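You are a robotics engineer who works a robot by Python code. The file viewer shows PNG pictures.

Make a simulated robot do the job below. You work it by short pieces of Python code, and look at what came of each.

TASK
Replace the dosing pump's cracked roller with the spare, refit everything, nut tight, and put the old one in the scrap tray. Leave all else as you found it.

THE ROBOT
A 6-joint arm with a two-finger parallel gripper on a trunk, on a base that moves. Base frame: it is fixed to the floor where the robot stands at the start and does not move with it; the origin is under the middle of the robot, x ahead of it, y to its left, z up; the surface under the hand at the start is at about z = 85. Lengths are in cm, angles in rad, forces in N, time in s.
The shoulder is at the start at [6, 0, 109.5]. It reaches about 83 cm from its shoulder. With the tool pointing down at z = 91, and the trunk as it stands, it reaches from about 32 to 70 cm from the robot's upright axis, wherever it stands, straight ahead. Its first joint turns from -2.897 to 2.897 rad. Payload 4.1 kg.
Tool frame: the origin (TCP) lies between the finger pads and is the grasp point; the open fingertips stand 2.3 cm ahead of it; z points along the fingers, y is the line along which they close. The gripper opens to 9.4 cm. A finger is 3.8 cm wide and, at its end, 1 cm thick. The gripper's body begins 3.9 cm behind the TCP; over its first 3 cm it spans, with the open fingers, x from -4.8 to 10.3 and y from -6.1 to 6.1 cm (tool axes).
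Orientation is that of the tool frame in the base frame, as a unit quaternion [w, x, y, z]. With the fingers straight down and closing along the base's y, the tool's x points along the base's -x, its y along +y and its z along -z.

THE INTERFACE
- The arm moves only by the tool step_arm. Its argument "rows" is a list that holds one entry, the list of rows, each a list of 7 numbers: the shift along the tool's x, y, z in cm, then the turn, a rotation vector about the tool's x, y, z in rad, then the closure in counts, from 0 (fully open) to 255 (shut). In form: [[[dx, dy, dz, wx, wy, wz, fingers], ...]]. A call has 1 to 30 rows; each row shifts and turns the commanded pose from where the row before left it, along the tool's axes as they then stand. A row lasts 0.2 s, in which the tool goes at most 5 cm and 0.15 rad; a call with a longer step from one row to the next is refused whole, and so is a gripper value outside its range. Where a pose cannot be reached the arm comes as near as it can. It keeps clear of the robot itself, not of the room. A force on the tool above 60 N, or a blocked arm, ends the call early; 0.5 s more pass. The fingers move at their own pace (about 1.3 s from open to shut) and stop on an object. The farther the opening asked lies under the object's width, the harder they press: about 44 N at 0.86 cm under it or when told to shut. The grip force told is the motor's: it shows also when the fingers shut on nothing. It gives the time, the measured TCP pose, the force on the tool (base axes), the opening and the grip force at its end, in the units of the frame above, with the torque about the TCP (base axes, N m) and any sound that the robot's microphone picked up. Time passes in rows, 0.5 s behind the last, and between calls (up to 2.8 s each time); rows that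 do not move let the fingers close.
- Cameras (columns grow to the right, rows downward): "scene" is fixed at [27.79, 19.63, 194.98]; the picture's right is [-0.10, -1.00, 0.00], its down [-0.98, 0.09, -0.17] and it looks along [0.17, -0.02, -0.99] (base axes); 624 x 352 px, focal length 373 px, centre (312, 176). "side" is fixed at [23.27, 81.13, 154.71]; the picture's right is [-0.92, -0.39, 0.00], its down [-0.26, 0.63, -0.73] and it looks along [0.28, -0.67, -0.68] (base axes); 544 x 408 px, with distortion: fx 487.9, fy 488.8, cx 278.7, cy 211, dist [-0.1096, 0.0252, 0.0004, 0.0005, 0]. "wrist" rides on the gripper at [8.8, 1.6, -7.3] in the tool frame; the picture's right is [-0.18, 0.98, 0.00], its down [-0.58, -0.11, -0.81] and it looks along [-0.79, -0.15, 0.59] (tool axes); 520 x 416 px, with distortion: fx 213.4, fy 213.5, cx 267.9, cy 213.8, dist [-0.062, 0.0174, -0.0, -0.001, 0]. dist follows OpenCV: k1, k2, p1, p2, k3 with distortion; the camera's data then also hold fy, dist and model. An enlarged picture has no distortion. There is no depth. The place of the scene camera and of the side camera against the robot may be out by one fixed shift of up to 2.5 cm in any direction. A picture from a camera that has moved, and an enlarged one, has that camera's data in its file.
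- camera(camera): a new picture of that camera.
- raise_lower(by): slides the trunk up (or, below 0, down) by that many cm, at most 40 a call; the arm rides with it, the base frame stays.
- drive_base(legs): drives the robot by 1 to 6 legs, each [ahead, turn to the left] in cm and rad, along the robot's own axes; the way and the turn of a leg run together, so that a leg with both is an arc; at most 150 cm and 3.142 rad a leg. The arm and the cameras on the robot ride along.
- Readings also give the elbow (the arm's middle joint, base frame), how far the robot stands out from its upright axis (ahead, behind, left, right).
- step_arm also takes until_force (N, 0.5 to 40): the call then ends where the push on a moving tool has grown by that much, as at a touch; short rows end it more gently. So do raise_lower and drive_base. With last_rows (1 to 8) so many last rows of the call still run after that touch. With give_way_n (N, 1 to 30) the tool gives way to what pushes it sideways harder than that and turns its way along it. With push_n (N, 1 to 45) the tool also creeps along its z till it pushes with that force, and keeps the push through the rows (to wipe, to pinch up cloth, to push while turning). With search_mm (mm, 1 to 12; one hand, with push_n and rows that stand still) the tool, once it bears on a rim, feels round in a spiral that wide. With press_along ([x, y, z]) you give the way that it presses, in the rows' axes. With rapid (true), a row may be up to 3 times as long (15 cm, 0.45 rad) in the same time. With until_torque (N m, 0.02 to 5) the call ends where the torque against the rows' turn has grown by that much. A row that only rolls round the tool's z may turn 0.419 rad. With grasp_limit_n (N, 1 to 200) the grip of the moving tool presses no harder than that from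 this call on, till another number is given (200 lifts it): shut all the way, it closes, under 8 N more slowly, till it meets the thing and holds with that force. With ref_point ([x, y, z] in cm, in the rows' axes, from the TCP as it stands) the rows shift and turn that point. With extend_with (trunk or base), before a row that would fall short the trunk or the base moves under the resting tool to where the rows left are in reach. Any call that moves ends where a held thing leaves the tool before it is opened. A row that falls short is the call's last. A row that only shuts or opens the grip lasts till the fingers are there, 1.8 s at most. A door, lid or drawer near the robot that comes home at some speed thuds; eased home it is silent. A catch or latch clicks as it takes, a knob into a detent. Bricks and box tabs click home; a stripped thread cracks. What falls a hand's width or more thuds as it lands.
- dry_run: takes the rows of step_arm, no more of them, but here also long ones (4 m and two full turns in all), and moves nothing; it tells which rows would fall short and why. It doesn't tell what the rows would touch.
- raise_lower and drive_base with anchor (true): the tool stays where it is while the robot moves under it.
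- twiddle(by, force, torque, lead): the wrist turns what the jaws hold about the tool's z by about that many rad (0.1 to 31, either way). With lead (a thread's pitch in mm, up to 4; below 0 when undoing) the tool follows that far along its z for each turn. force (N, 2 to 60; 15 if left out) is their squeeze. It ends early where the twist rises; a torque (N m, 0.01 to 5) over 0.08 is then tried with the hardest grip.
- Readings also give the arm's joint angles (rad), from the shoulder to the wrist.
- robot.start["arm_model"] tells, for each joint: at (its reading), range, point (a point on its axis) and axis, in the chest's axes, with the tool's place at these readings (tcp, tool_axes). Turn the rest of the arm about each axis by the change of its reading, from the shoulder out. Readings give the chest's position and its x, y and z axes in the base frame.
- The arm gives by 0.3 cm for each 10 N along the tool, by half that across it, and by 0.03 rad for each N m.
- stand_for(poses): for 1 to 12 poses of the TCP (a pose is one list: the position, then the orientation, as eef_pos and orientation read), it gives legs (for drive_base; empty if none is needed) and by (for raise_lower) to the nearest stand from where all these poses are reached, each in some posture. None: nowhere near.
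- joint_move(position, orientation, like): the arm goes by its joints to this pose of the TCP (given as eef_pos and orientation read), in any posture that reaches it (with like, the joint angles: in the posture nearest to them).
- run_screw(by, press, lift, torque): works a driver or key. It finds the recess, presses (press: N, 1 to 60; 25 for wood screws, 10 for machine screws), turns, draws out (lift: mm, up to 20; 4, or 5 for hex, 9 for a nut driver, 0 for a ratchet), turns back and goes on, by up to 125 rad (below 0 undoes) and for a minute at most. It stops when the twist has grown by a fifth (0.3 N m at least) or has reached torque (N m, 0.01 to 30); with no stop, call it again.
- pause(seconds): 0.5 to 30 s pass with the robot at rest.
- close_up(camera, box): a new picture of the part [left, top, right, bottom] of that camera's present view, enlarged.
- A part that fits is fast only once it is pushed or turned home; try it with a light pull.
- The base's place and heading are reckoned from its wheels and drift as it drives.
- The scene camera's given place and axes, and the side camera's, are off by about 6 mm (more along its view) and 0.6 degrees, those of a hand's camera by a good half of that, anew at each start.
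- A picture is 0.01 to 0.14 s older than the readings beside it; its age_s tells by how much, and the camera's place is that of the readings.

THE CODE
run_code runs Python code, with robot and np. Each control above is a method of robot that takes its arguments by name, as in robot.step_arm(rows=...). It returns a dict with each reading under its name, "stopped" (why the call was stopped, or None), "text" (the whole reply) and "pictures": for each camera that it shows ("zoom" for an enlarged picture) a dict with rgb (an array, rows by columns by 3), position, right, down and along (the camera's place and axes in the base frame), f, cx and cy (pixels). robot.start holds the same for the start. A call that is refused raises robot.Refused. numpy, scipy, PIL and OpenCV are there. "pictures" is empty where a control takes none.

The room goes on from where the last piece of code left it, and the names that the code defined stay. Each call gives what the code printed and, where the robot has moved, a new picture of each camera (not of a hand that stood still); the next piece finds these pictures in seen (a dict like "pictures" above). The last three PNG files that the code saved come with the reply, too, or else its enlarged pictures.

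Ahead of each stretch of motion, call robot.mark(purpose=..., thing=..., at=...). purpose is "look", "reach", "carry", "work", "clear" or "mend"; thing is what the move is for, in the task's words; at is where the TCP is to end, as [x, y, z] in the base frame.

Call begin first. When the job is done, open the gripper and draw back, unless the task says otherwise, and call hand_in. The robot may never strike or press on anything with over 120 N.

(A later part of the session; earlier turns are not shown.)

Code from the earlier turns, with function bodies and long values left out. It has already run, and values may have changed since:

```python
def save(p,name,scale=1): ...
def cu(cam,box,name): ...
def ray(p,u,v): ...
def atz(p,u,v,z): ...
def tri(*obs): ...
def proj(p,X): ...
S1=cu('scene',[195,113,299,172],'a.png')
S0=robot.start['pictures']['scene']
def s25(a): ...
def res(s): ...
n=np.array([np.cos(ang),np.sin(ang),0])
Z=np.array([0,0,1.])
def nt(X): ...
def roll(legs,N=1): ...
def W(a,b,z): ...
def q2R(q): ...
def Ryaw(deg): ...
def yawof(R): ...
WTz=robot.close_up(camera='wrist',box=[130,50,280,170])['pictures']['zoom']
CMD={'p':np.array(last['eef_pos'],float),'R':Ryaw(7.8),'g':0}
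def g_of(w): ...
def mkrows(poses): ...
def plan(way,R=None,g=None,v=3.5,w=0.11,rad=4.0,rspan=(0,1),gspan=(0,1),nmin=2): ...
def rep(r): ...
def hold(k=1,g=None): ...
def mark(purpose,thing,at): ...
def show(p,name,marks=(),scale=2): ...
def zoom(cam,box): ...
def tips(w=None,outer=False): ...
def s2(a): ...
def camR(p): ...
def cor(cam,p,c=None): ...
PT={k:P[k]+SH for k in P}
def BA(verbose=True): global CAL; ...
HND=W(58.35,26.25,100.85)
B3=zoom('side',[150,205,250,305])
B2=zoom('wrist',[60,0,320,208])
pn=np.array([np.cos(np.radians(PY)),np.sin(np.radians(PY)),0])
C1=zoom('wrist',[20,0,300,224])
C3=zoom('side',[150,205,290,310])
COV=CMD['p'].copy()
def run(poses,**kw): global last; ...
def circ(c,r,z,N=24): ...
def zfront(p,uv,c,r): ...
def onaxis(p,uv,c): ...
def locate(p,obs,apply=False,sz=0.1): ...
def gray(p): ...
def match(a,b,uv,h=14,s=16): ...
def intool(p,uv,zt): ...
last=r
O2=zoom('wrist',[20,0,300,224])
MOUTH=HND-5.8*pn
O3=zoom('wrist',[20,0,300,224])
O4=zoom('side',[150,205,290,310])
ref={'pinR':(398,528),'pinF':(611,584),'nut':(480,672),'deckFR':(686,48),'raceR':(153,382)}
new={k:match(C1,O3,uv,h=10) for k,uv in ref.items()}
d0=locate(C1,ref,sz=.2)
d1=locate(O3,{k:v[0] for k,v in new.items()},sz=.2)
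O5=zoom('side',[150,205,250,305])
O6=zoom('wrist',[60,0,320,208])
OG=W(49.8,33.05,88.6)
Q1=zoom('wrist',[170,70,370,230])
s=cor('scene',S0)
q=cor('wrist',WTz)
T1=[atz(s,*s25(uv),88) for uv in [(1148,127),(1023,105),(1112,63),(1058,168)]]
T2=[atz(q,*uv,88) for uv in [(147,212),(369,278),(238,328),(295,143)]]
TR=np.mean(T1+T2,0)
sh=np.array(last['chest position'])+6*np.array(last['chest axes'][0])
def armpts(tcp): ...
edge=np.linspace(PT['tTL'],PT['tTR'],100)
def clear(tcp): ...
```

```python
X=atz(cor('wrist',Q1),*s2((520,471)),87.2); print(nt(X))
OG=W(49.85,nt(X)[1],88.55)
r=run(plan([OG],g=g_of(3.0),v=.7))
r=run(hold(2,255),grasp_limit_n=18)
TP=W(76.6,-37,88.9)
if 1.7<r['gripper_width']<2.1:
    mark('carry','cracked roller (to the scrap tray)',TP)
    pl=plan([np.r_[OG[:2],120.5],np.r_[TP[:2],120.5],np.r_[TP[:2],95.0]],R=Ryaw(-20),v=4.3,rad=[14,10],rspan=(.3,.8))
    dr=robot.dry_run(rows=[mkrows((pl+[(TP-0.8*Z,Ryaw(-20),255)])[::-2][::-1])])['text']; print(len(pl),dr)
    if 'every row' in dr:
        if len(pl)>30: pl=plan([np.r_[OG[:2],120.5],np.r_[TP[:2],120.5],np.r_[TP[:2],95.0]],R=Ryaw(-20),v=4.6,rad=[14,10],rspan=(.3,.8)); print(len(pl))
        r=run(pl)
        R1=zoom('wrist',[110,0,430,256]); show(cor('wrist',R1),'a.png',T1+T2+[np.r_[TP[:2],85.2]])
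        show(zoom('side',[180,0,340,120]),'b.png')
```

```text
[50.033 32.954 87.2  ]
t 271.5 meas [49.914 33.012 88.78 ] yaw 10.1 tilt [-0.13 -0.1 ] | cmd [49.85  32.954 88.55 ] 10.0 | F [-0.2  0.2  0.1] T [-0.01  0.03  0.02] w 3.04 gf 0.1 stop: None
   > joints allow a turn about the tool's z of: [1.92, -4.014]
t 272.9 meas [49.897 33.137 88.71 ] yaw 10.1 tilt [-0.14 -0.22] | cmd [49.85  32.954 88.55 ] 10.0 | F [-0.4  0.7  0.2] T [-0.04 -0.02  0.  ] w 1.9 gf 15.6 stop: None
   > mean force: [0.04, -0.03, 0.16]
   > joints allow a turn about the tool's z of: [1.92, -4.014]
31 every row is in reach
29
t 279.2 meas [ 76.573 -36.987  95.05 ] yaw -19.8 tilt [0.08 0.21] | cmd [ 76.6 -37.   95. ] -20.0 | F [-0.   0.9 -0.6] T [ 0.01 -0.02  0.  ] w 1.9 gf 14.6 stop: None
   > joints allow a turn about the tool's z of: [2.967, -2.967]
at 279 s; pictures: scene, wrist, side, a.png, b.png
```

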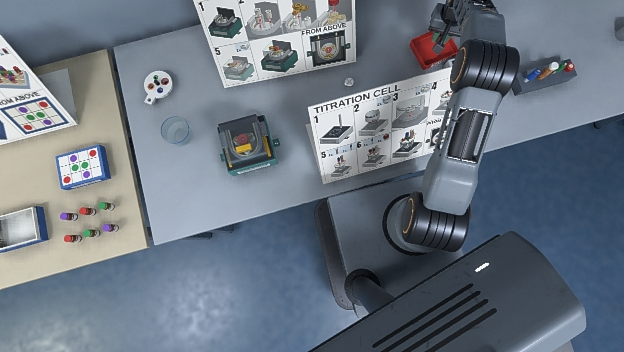

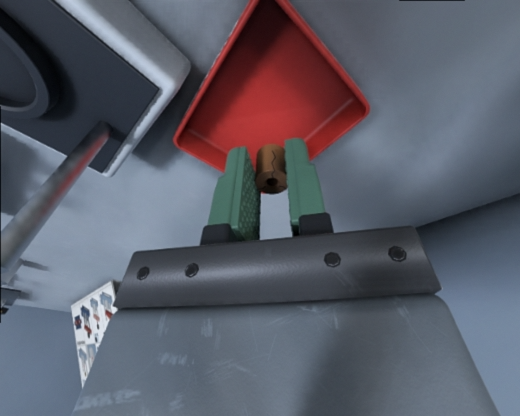

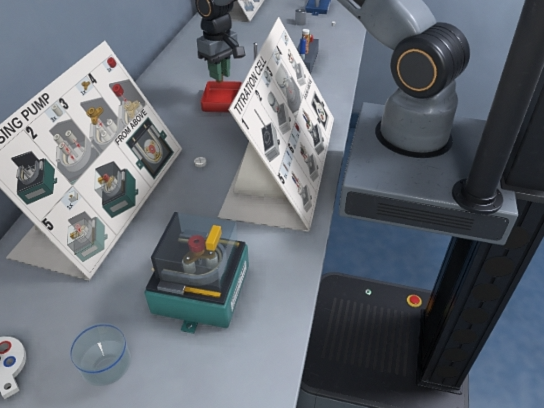

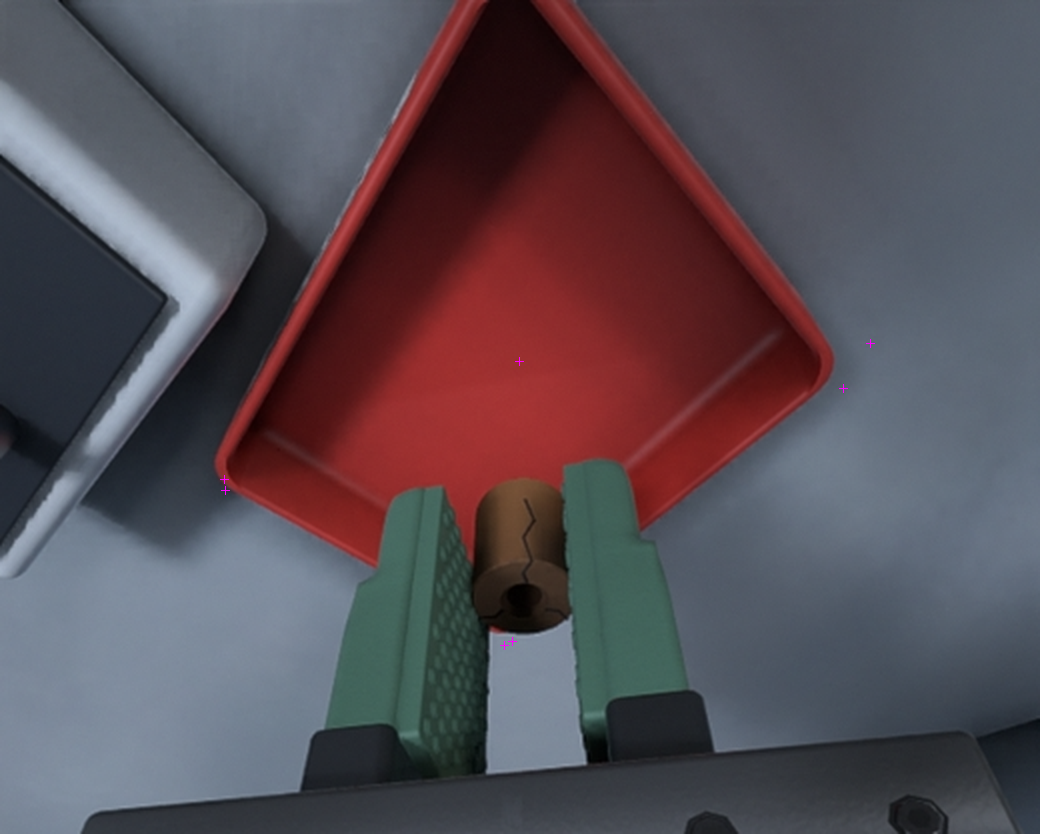

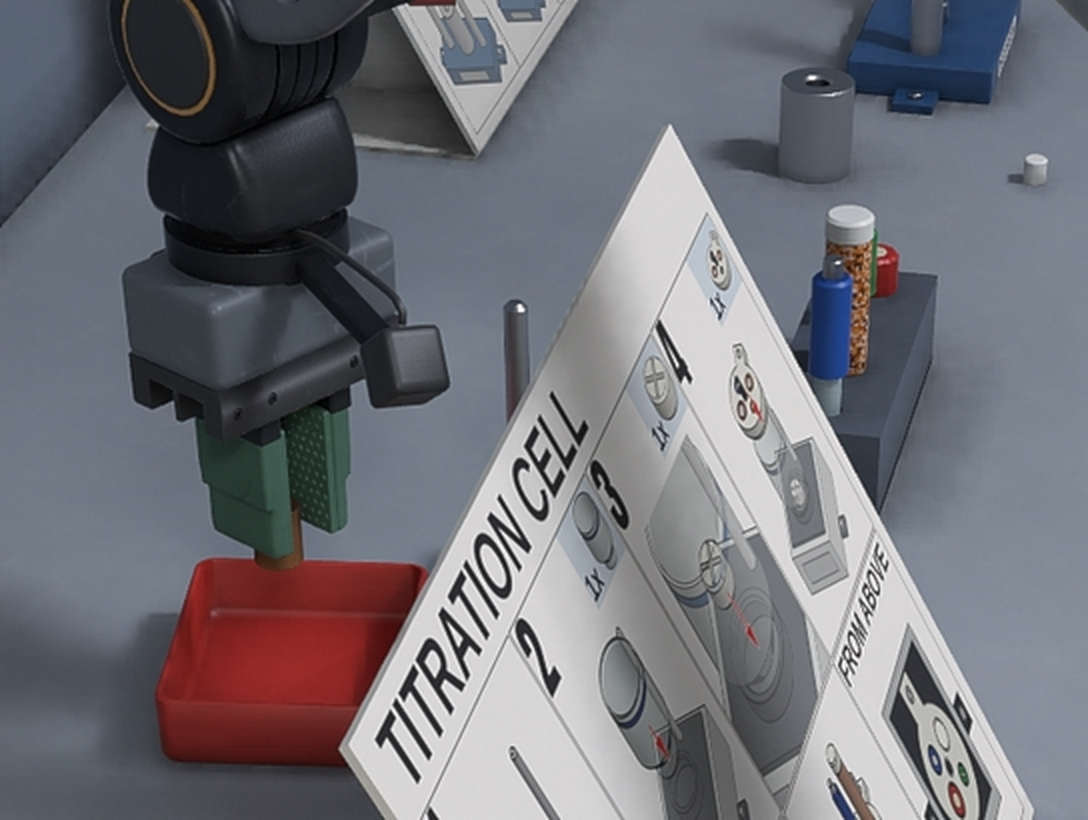

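```python
r=run(plan([np.r_[TP[:2],89.7]],v=1.2))
r=run(plan([np.r_[TP[:2],88.2]],v=.15),until_force=2.5)
R2=zoom('wrist',[110,0,430,256]); show(R2,'a.png')
show(zoom('side',[180,0,340,120]),'b.png')
```

```text
t 280.9 meas [ 76.846 -36.834  89.85 ] yaw -19.8 tilt [0.08 0.21] | cmd [ 76.6 -37.   89.7] -20.0 | F [0.  0.6 0.5] T [-0.04  0.02 -0.01] w 1.9 gf 15.6 stop: None
   > joints allow a turn about the tool's z of: [2.967, -2.967]
t 283.1 meas [ 76.748 -36.867  89.09 ] yaw -19.8 tilt [0.08 0.21] | cmd [ 76.6  -37.    89.09] -20.0 | F [-0.5  0.7  1.7] T [0.   0.01 0.01] w 1.9 gf 15.7 stop: stopped in row 9: the force on the tool changed by as much as was asked; the commanded pose now lies on the row's line, as far along as the tool got
   > joints allow a turn about the tool's z of: [2.967, -2.967]
   > stopped in row 9: the force on the tool changed by as much as was asked; the commanded pose now lies on the row's line, as far along as the tool got
at 283 s; pictures: scene, wrist, side, a.png, b.png
```

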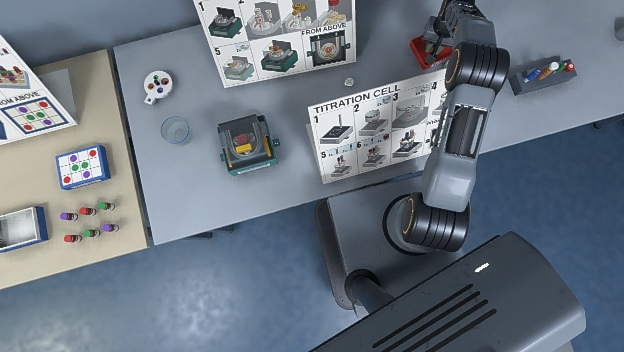

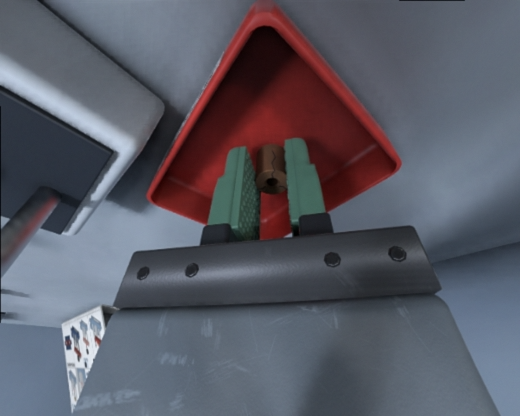

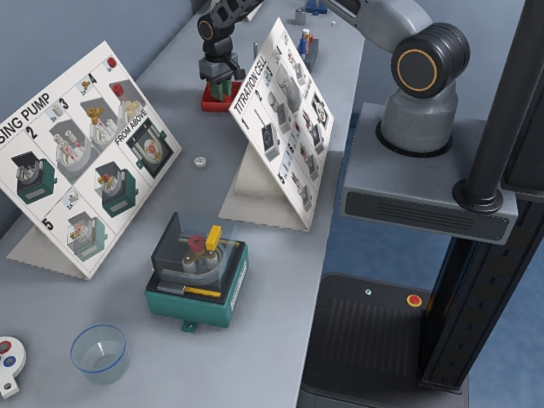

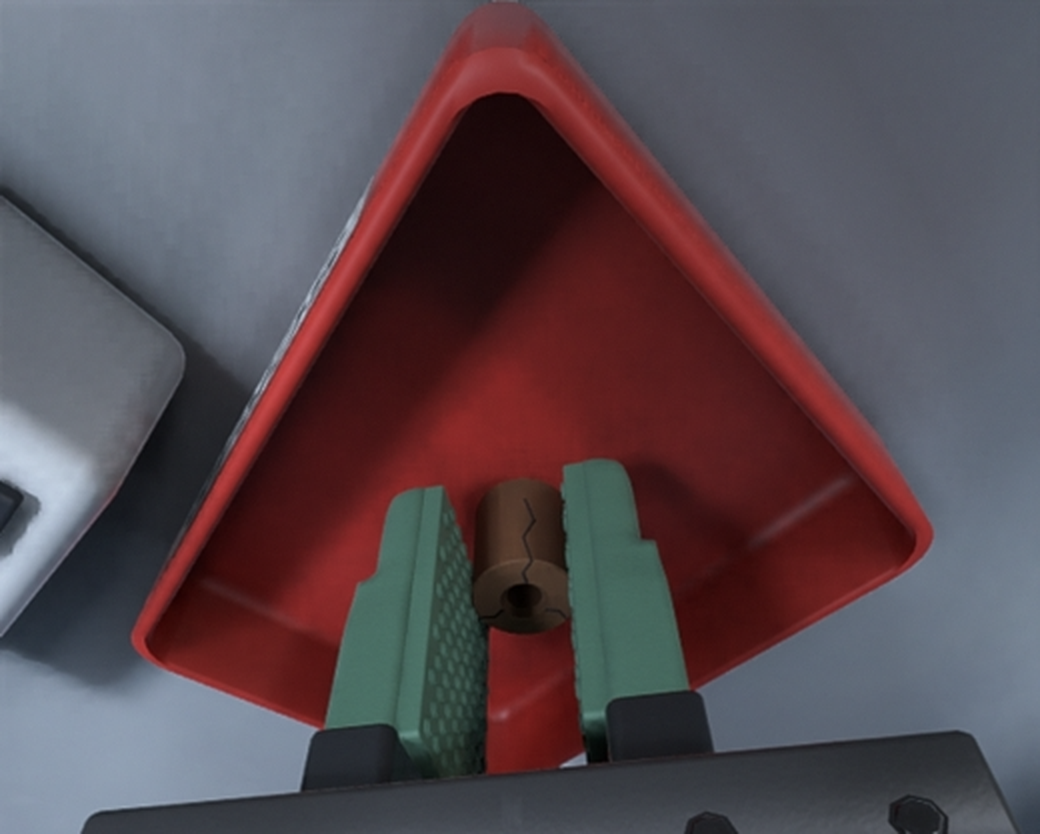

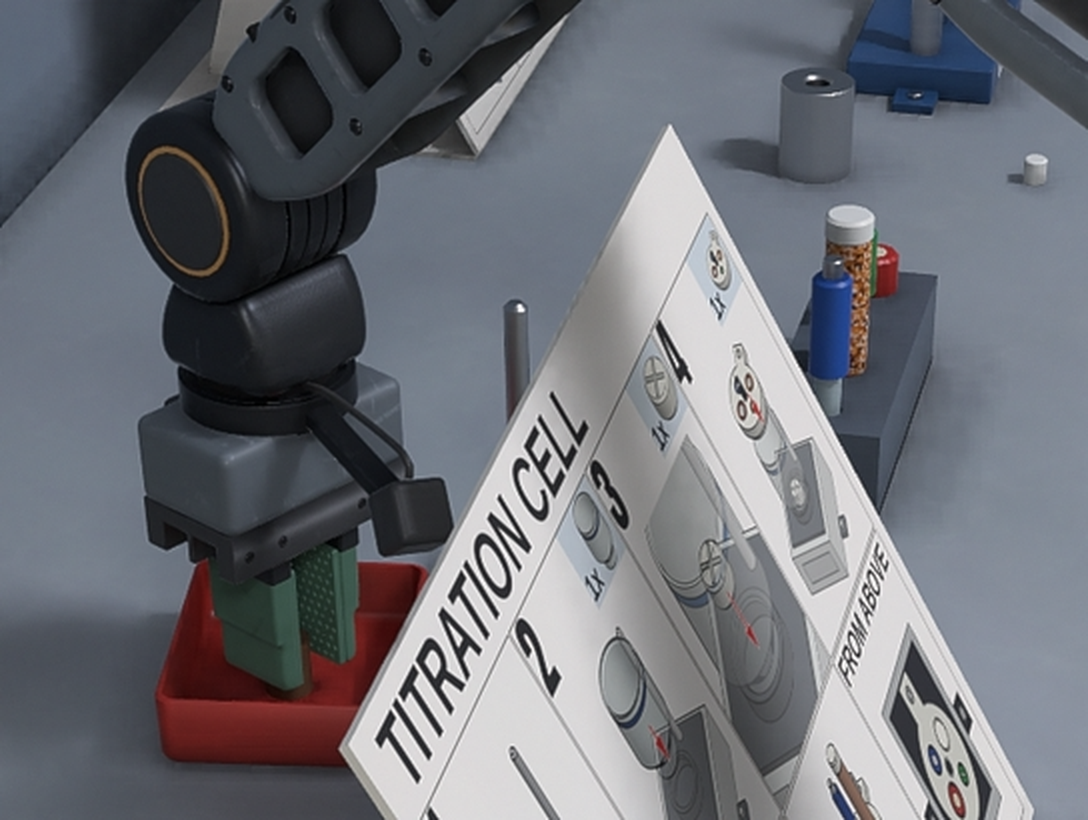

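```python
END=W(75,-36.5,116)
mark('clear','cracked roller in the scrap tray',END)
r=run(hold(1,g_of(3.2))); 
r=run(plan([np.r_[TP[:2],104],END],g=0,v=3.5,rad=6,gspan=(.4,1)))
show(zoom('wrist',[180,0,350,136]),'a.png')
show(zoom('side',[130,190,270,340]),'b.png')
S9=zoom('scene',[195,113,299,172]); show(S9,'c.png')
print([match(S1,S9,uv,h=12) for uv in [(430,640),(900,512),(590,425),(569,312)]])
```

```text
t 283.9 meas [ 76.746 -36.877  89.08 ] yaw -19.8 tilt [0.08 0.21] | cmd [ 76.6  -37.    89.09] -20.0 | F [-0.2 -0.1  0.6] T [0.   0.   0.02] w 3.22 gf 0.1 stop: None
   > mean force: [-0.22, 0.01, 0.16]
   > joints allow a turn about the tool's z of: [2.967, -2.967]
t 286.3 meas [ 74.966 -36.442 116.03 ] yaw -19.8 tilt [0.15 0.07] | cmd [ 75.  -36.5 116. ] -20.0 | F [ 0.4  0.2 -0.7] T [-0.02 -0.06 -0.02] w 9.39 gf 0.0 stop: None
   > joints allow a turn about the tool's z of: [2.967, -2.967]
[((429, 639), 0.99), ((899, 511), 0.99), ((613, 417), 0.99), ((569, 312), 0.97)]
at 286 s; pictures: scene, wrist, side, a.png, b.png, c.png
```

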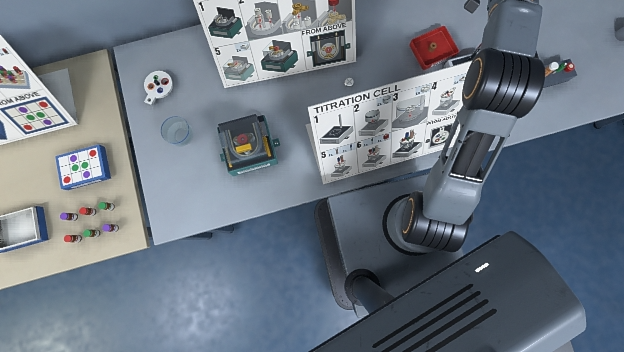

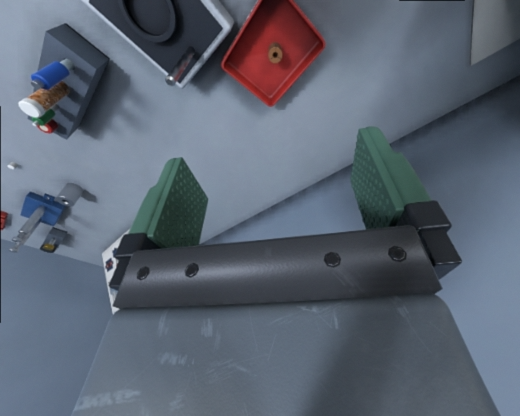

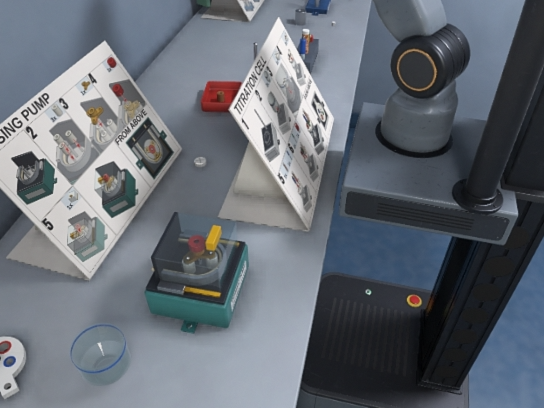

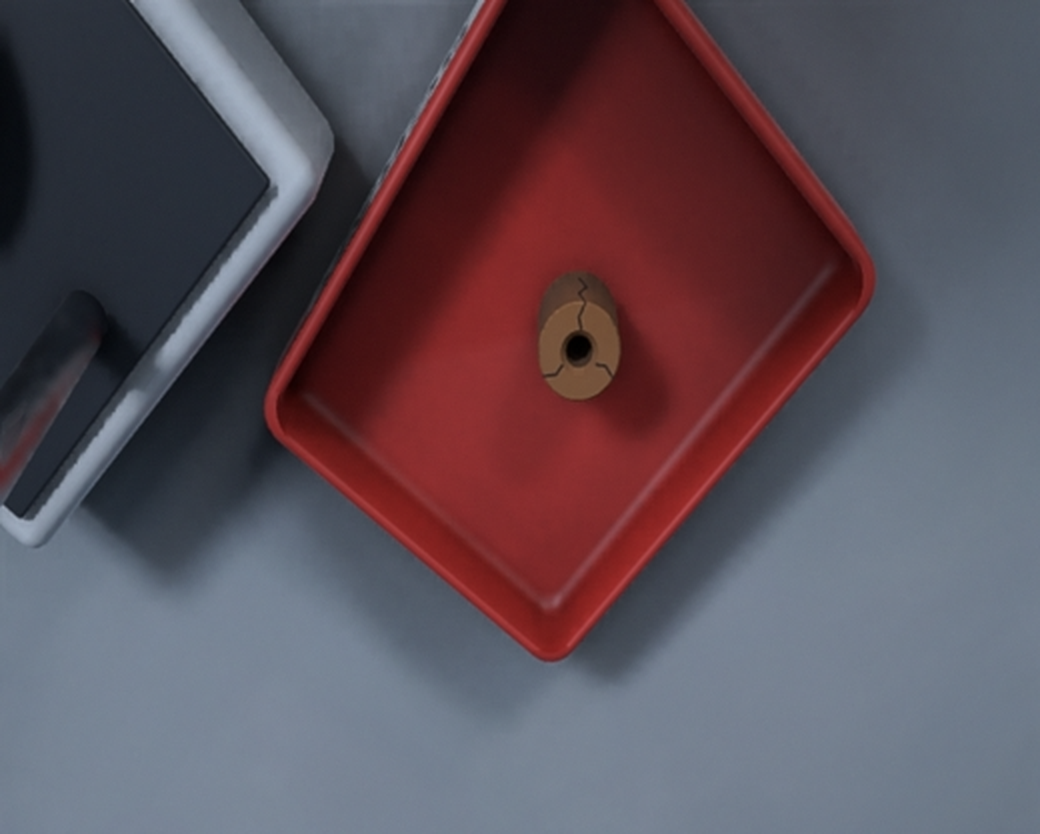

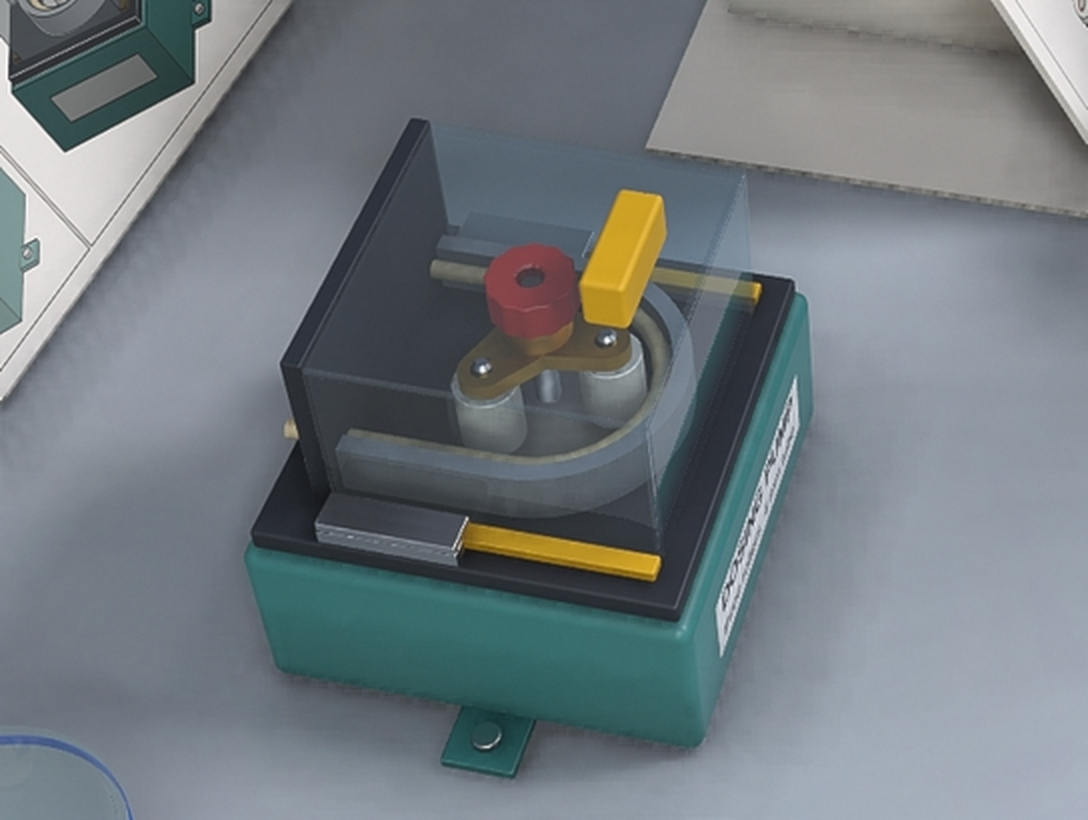

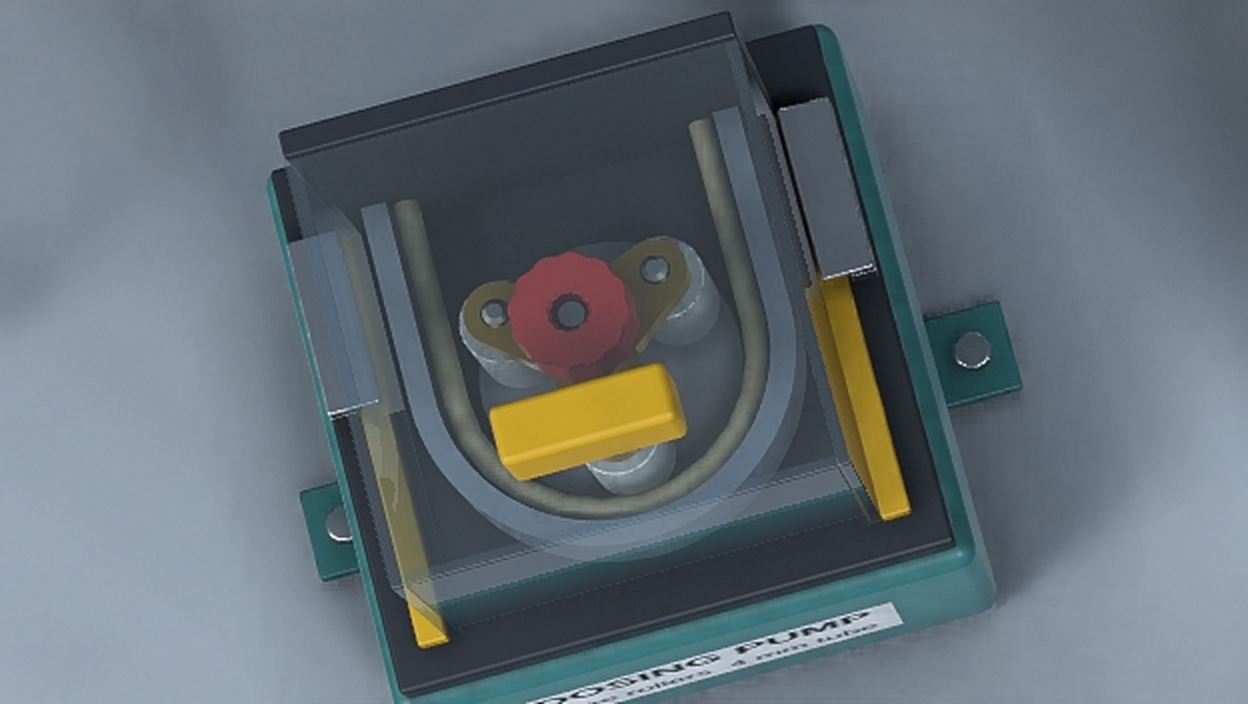

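Request:
hand_in()

```text
Handed in.
```

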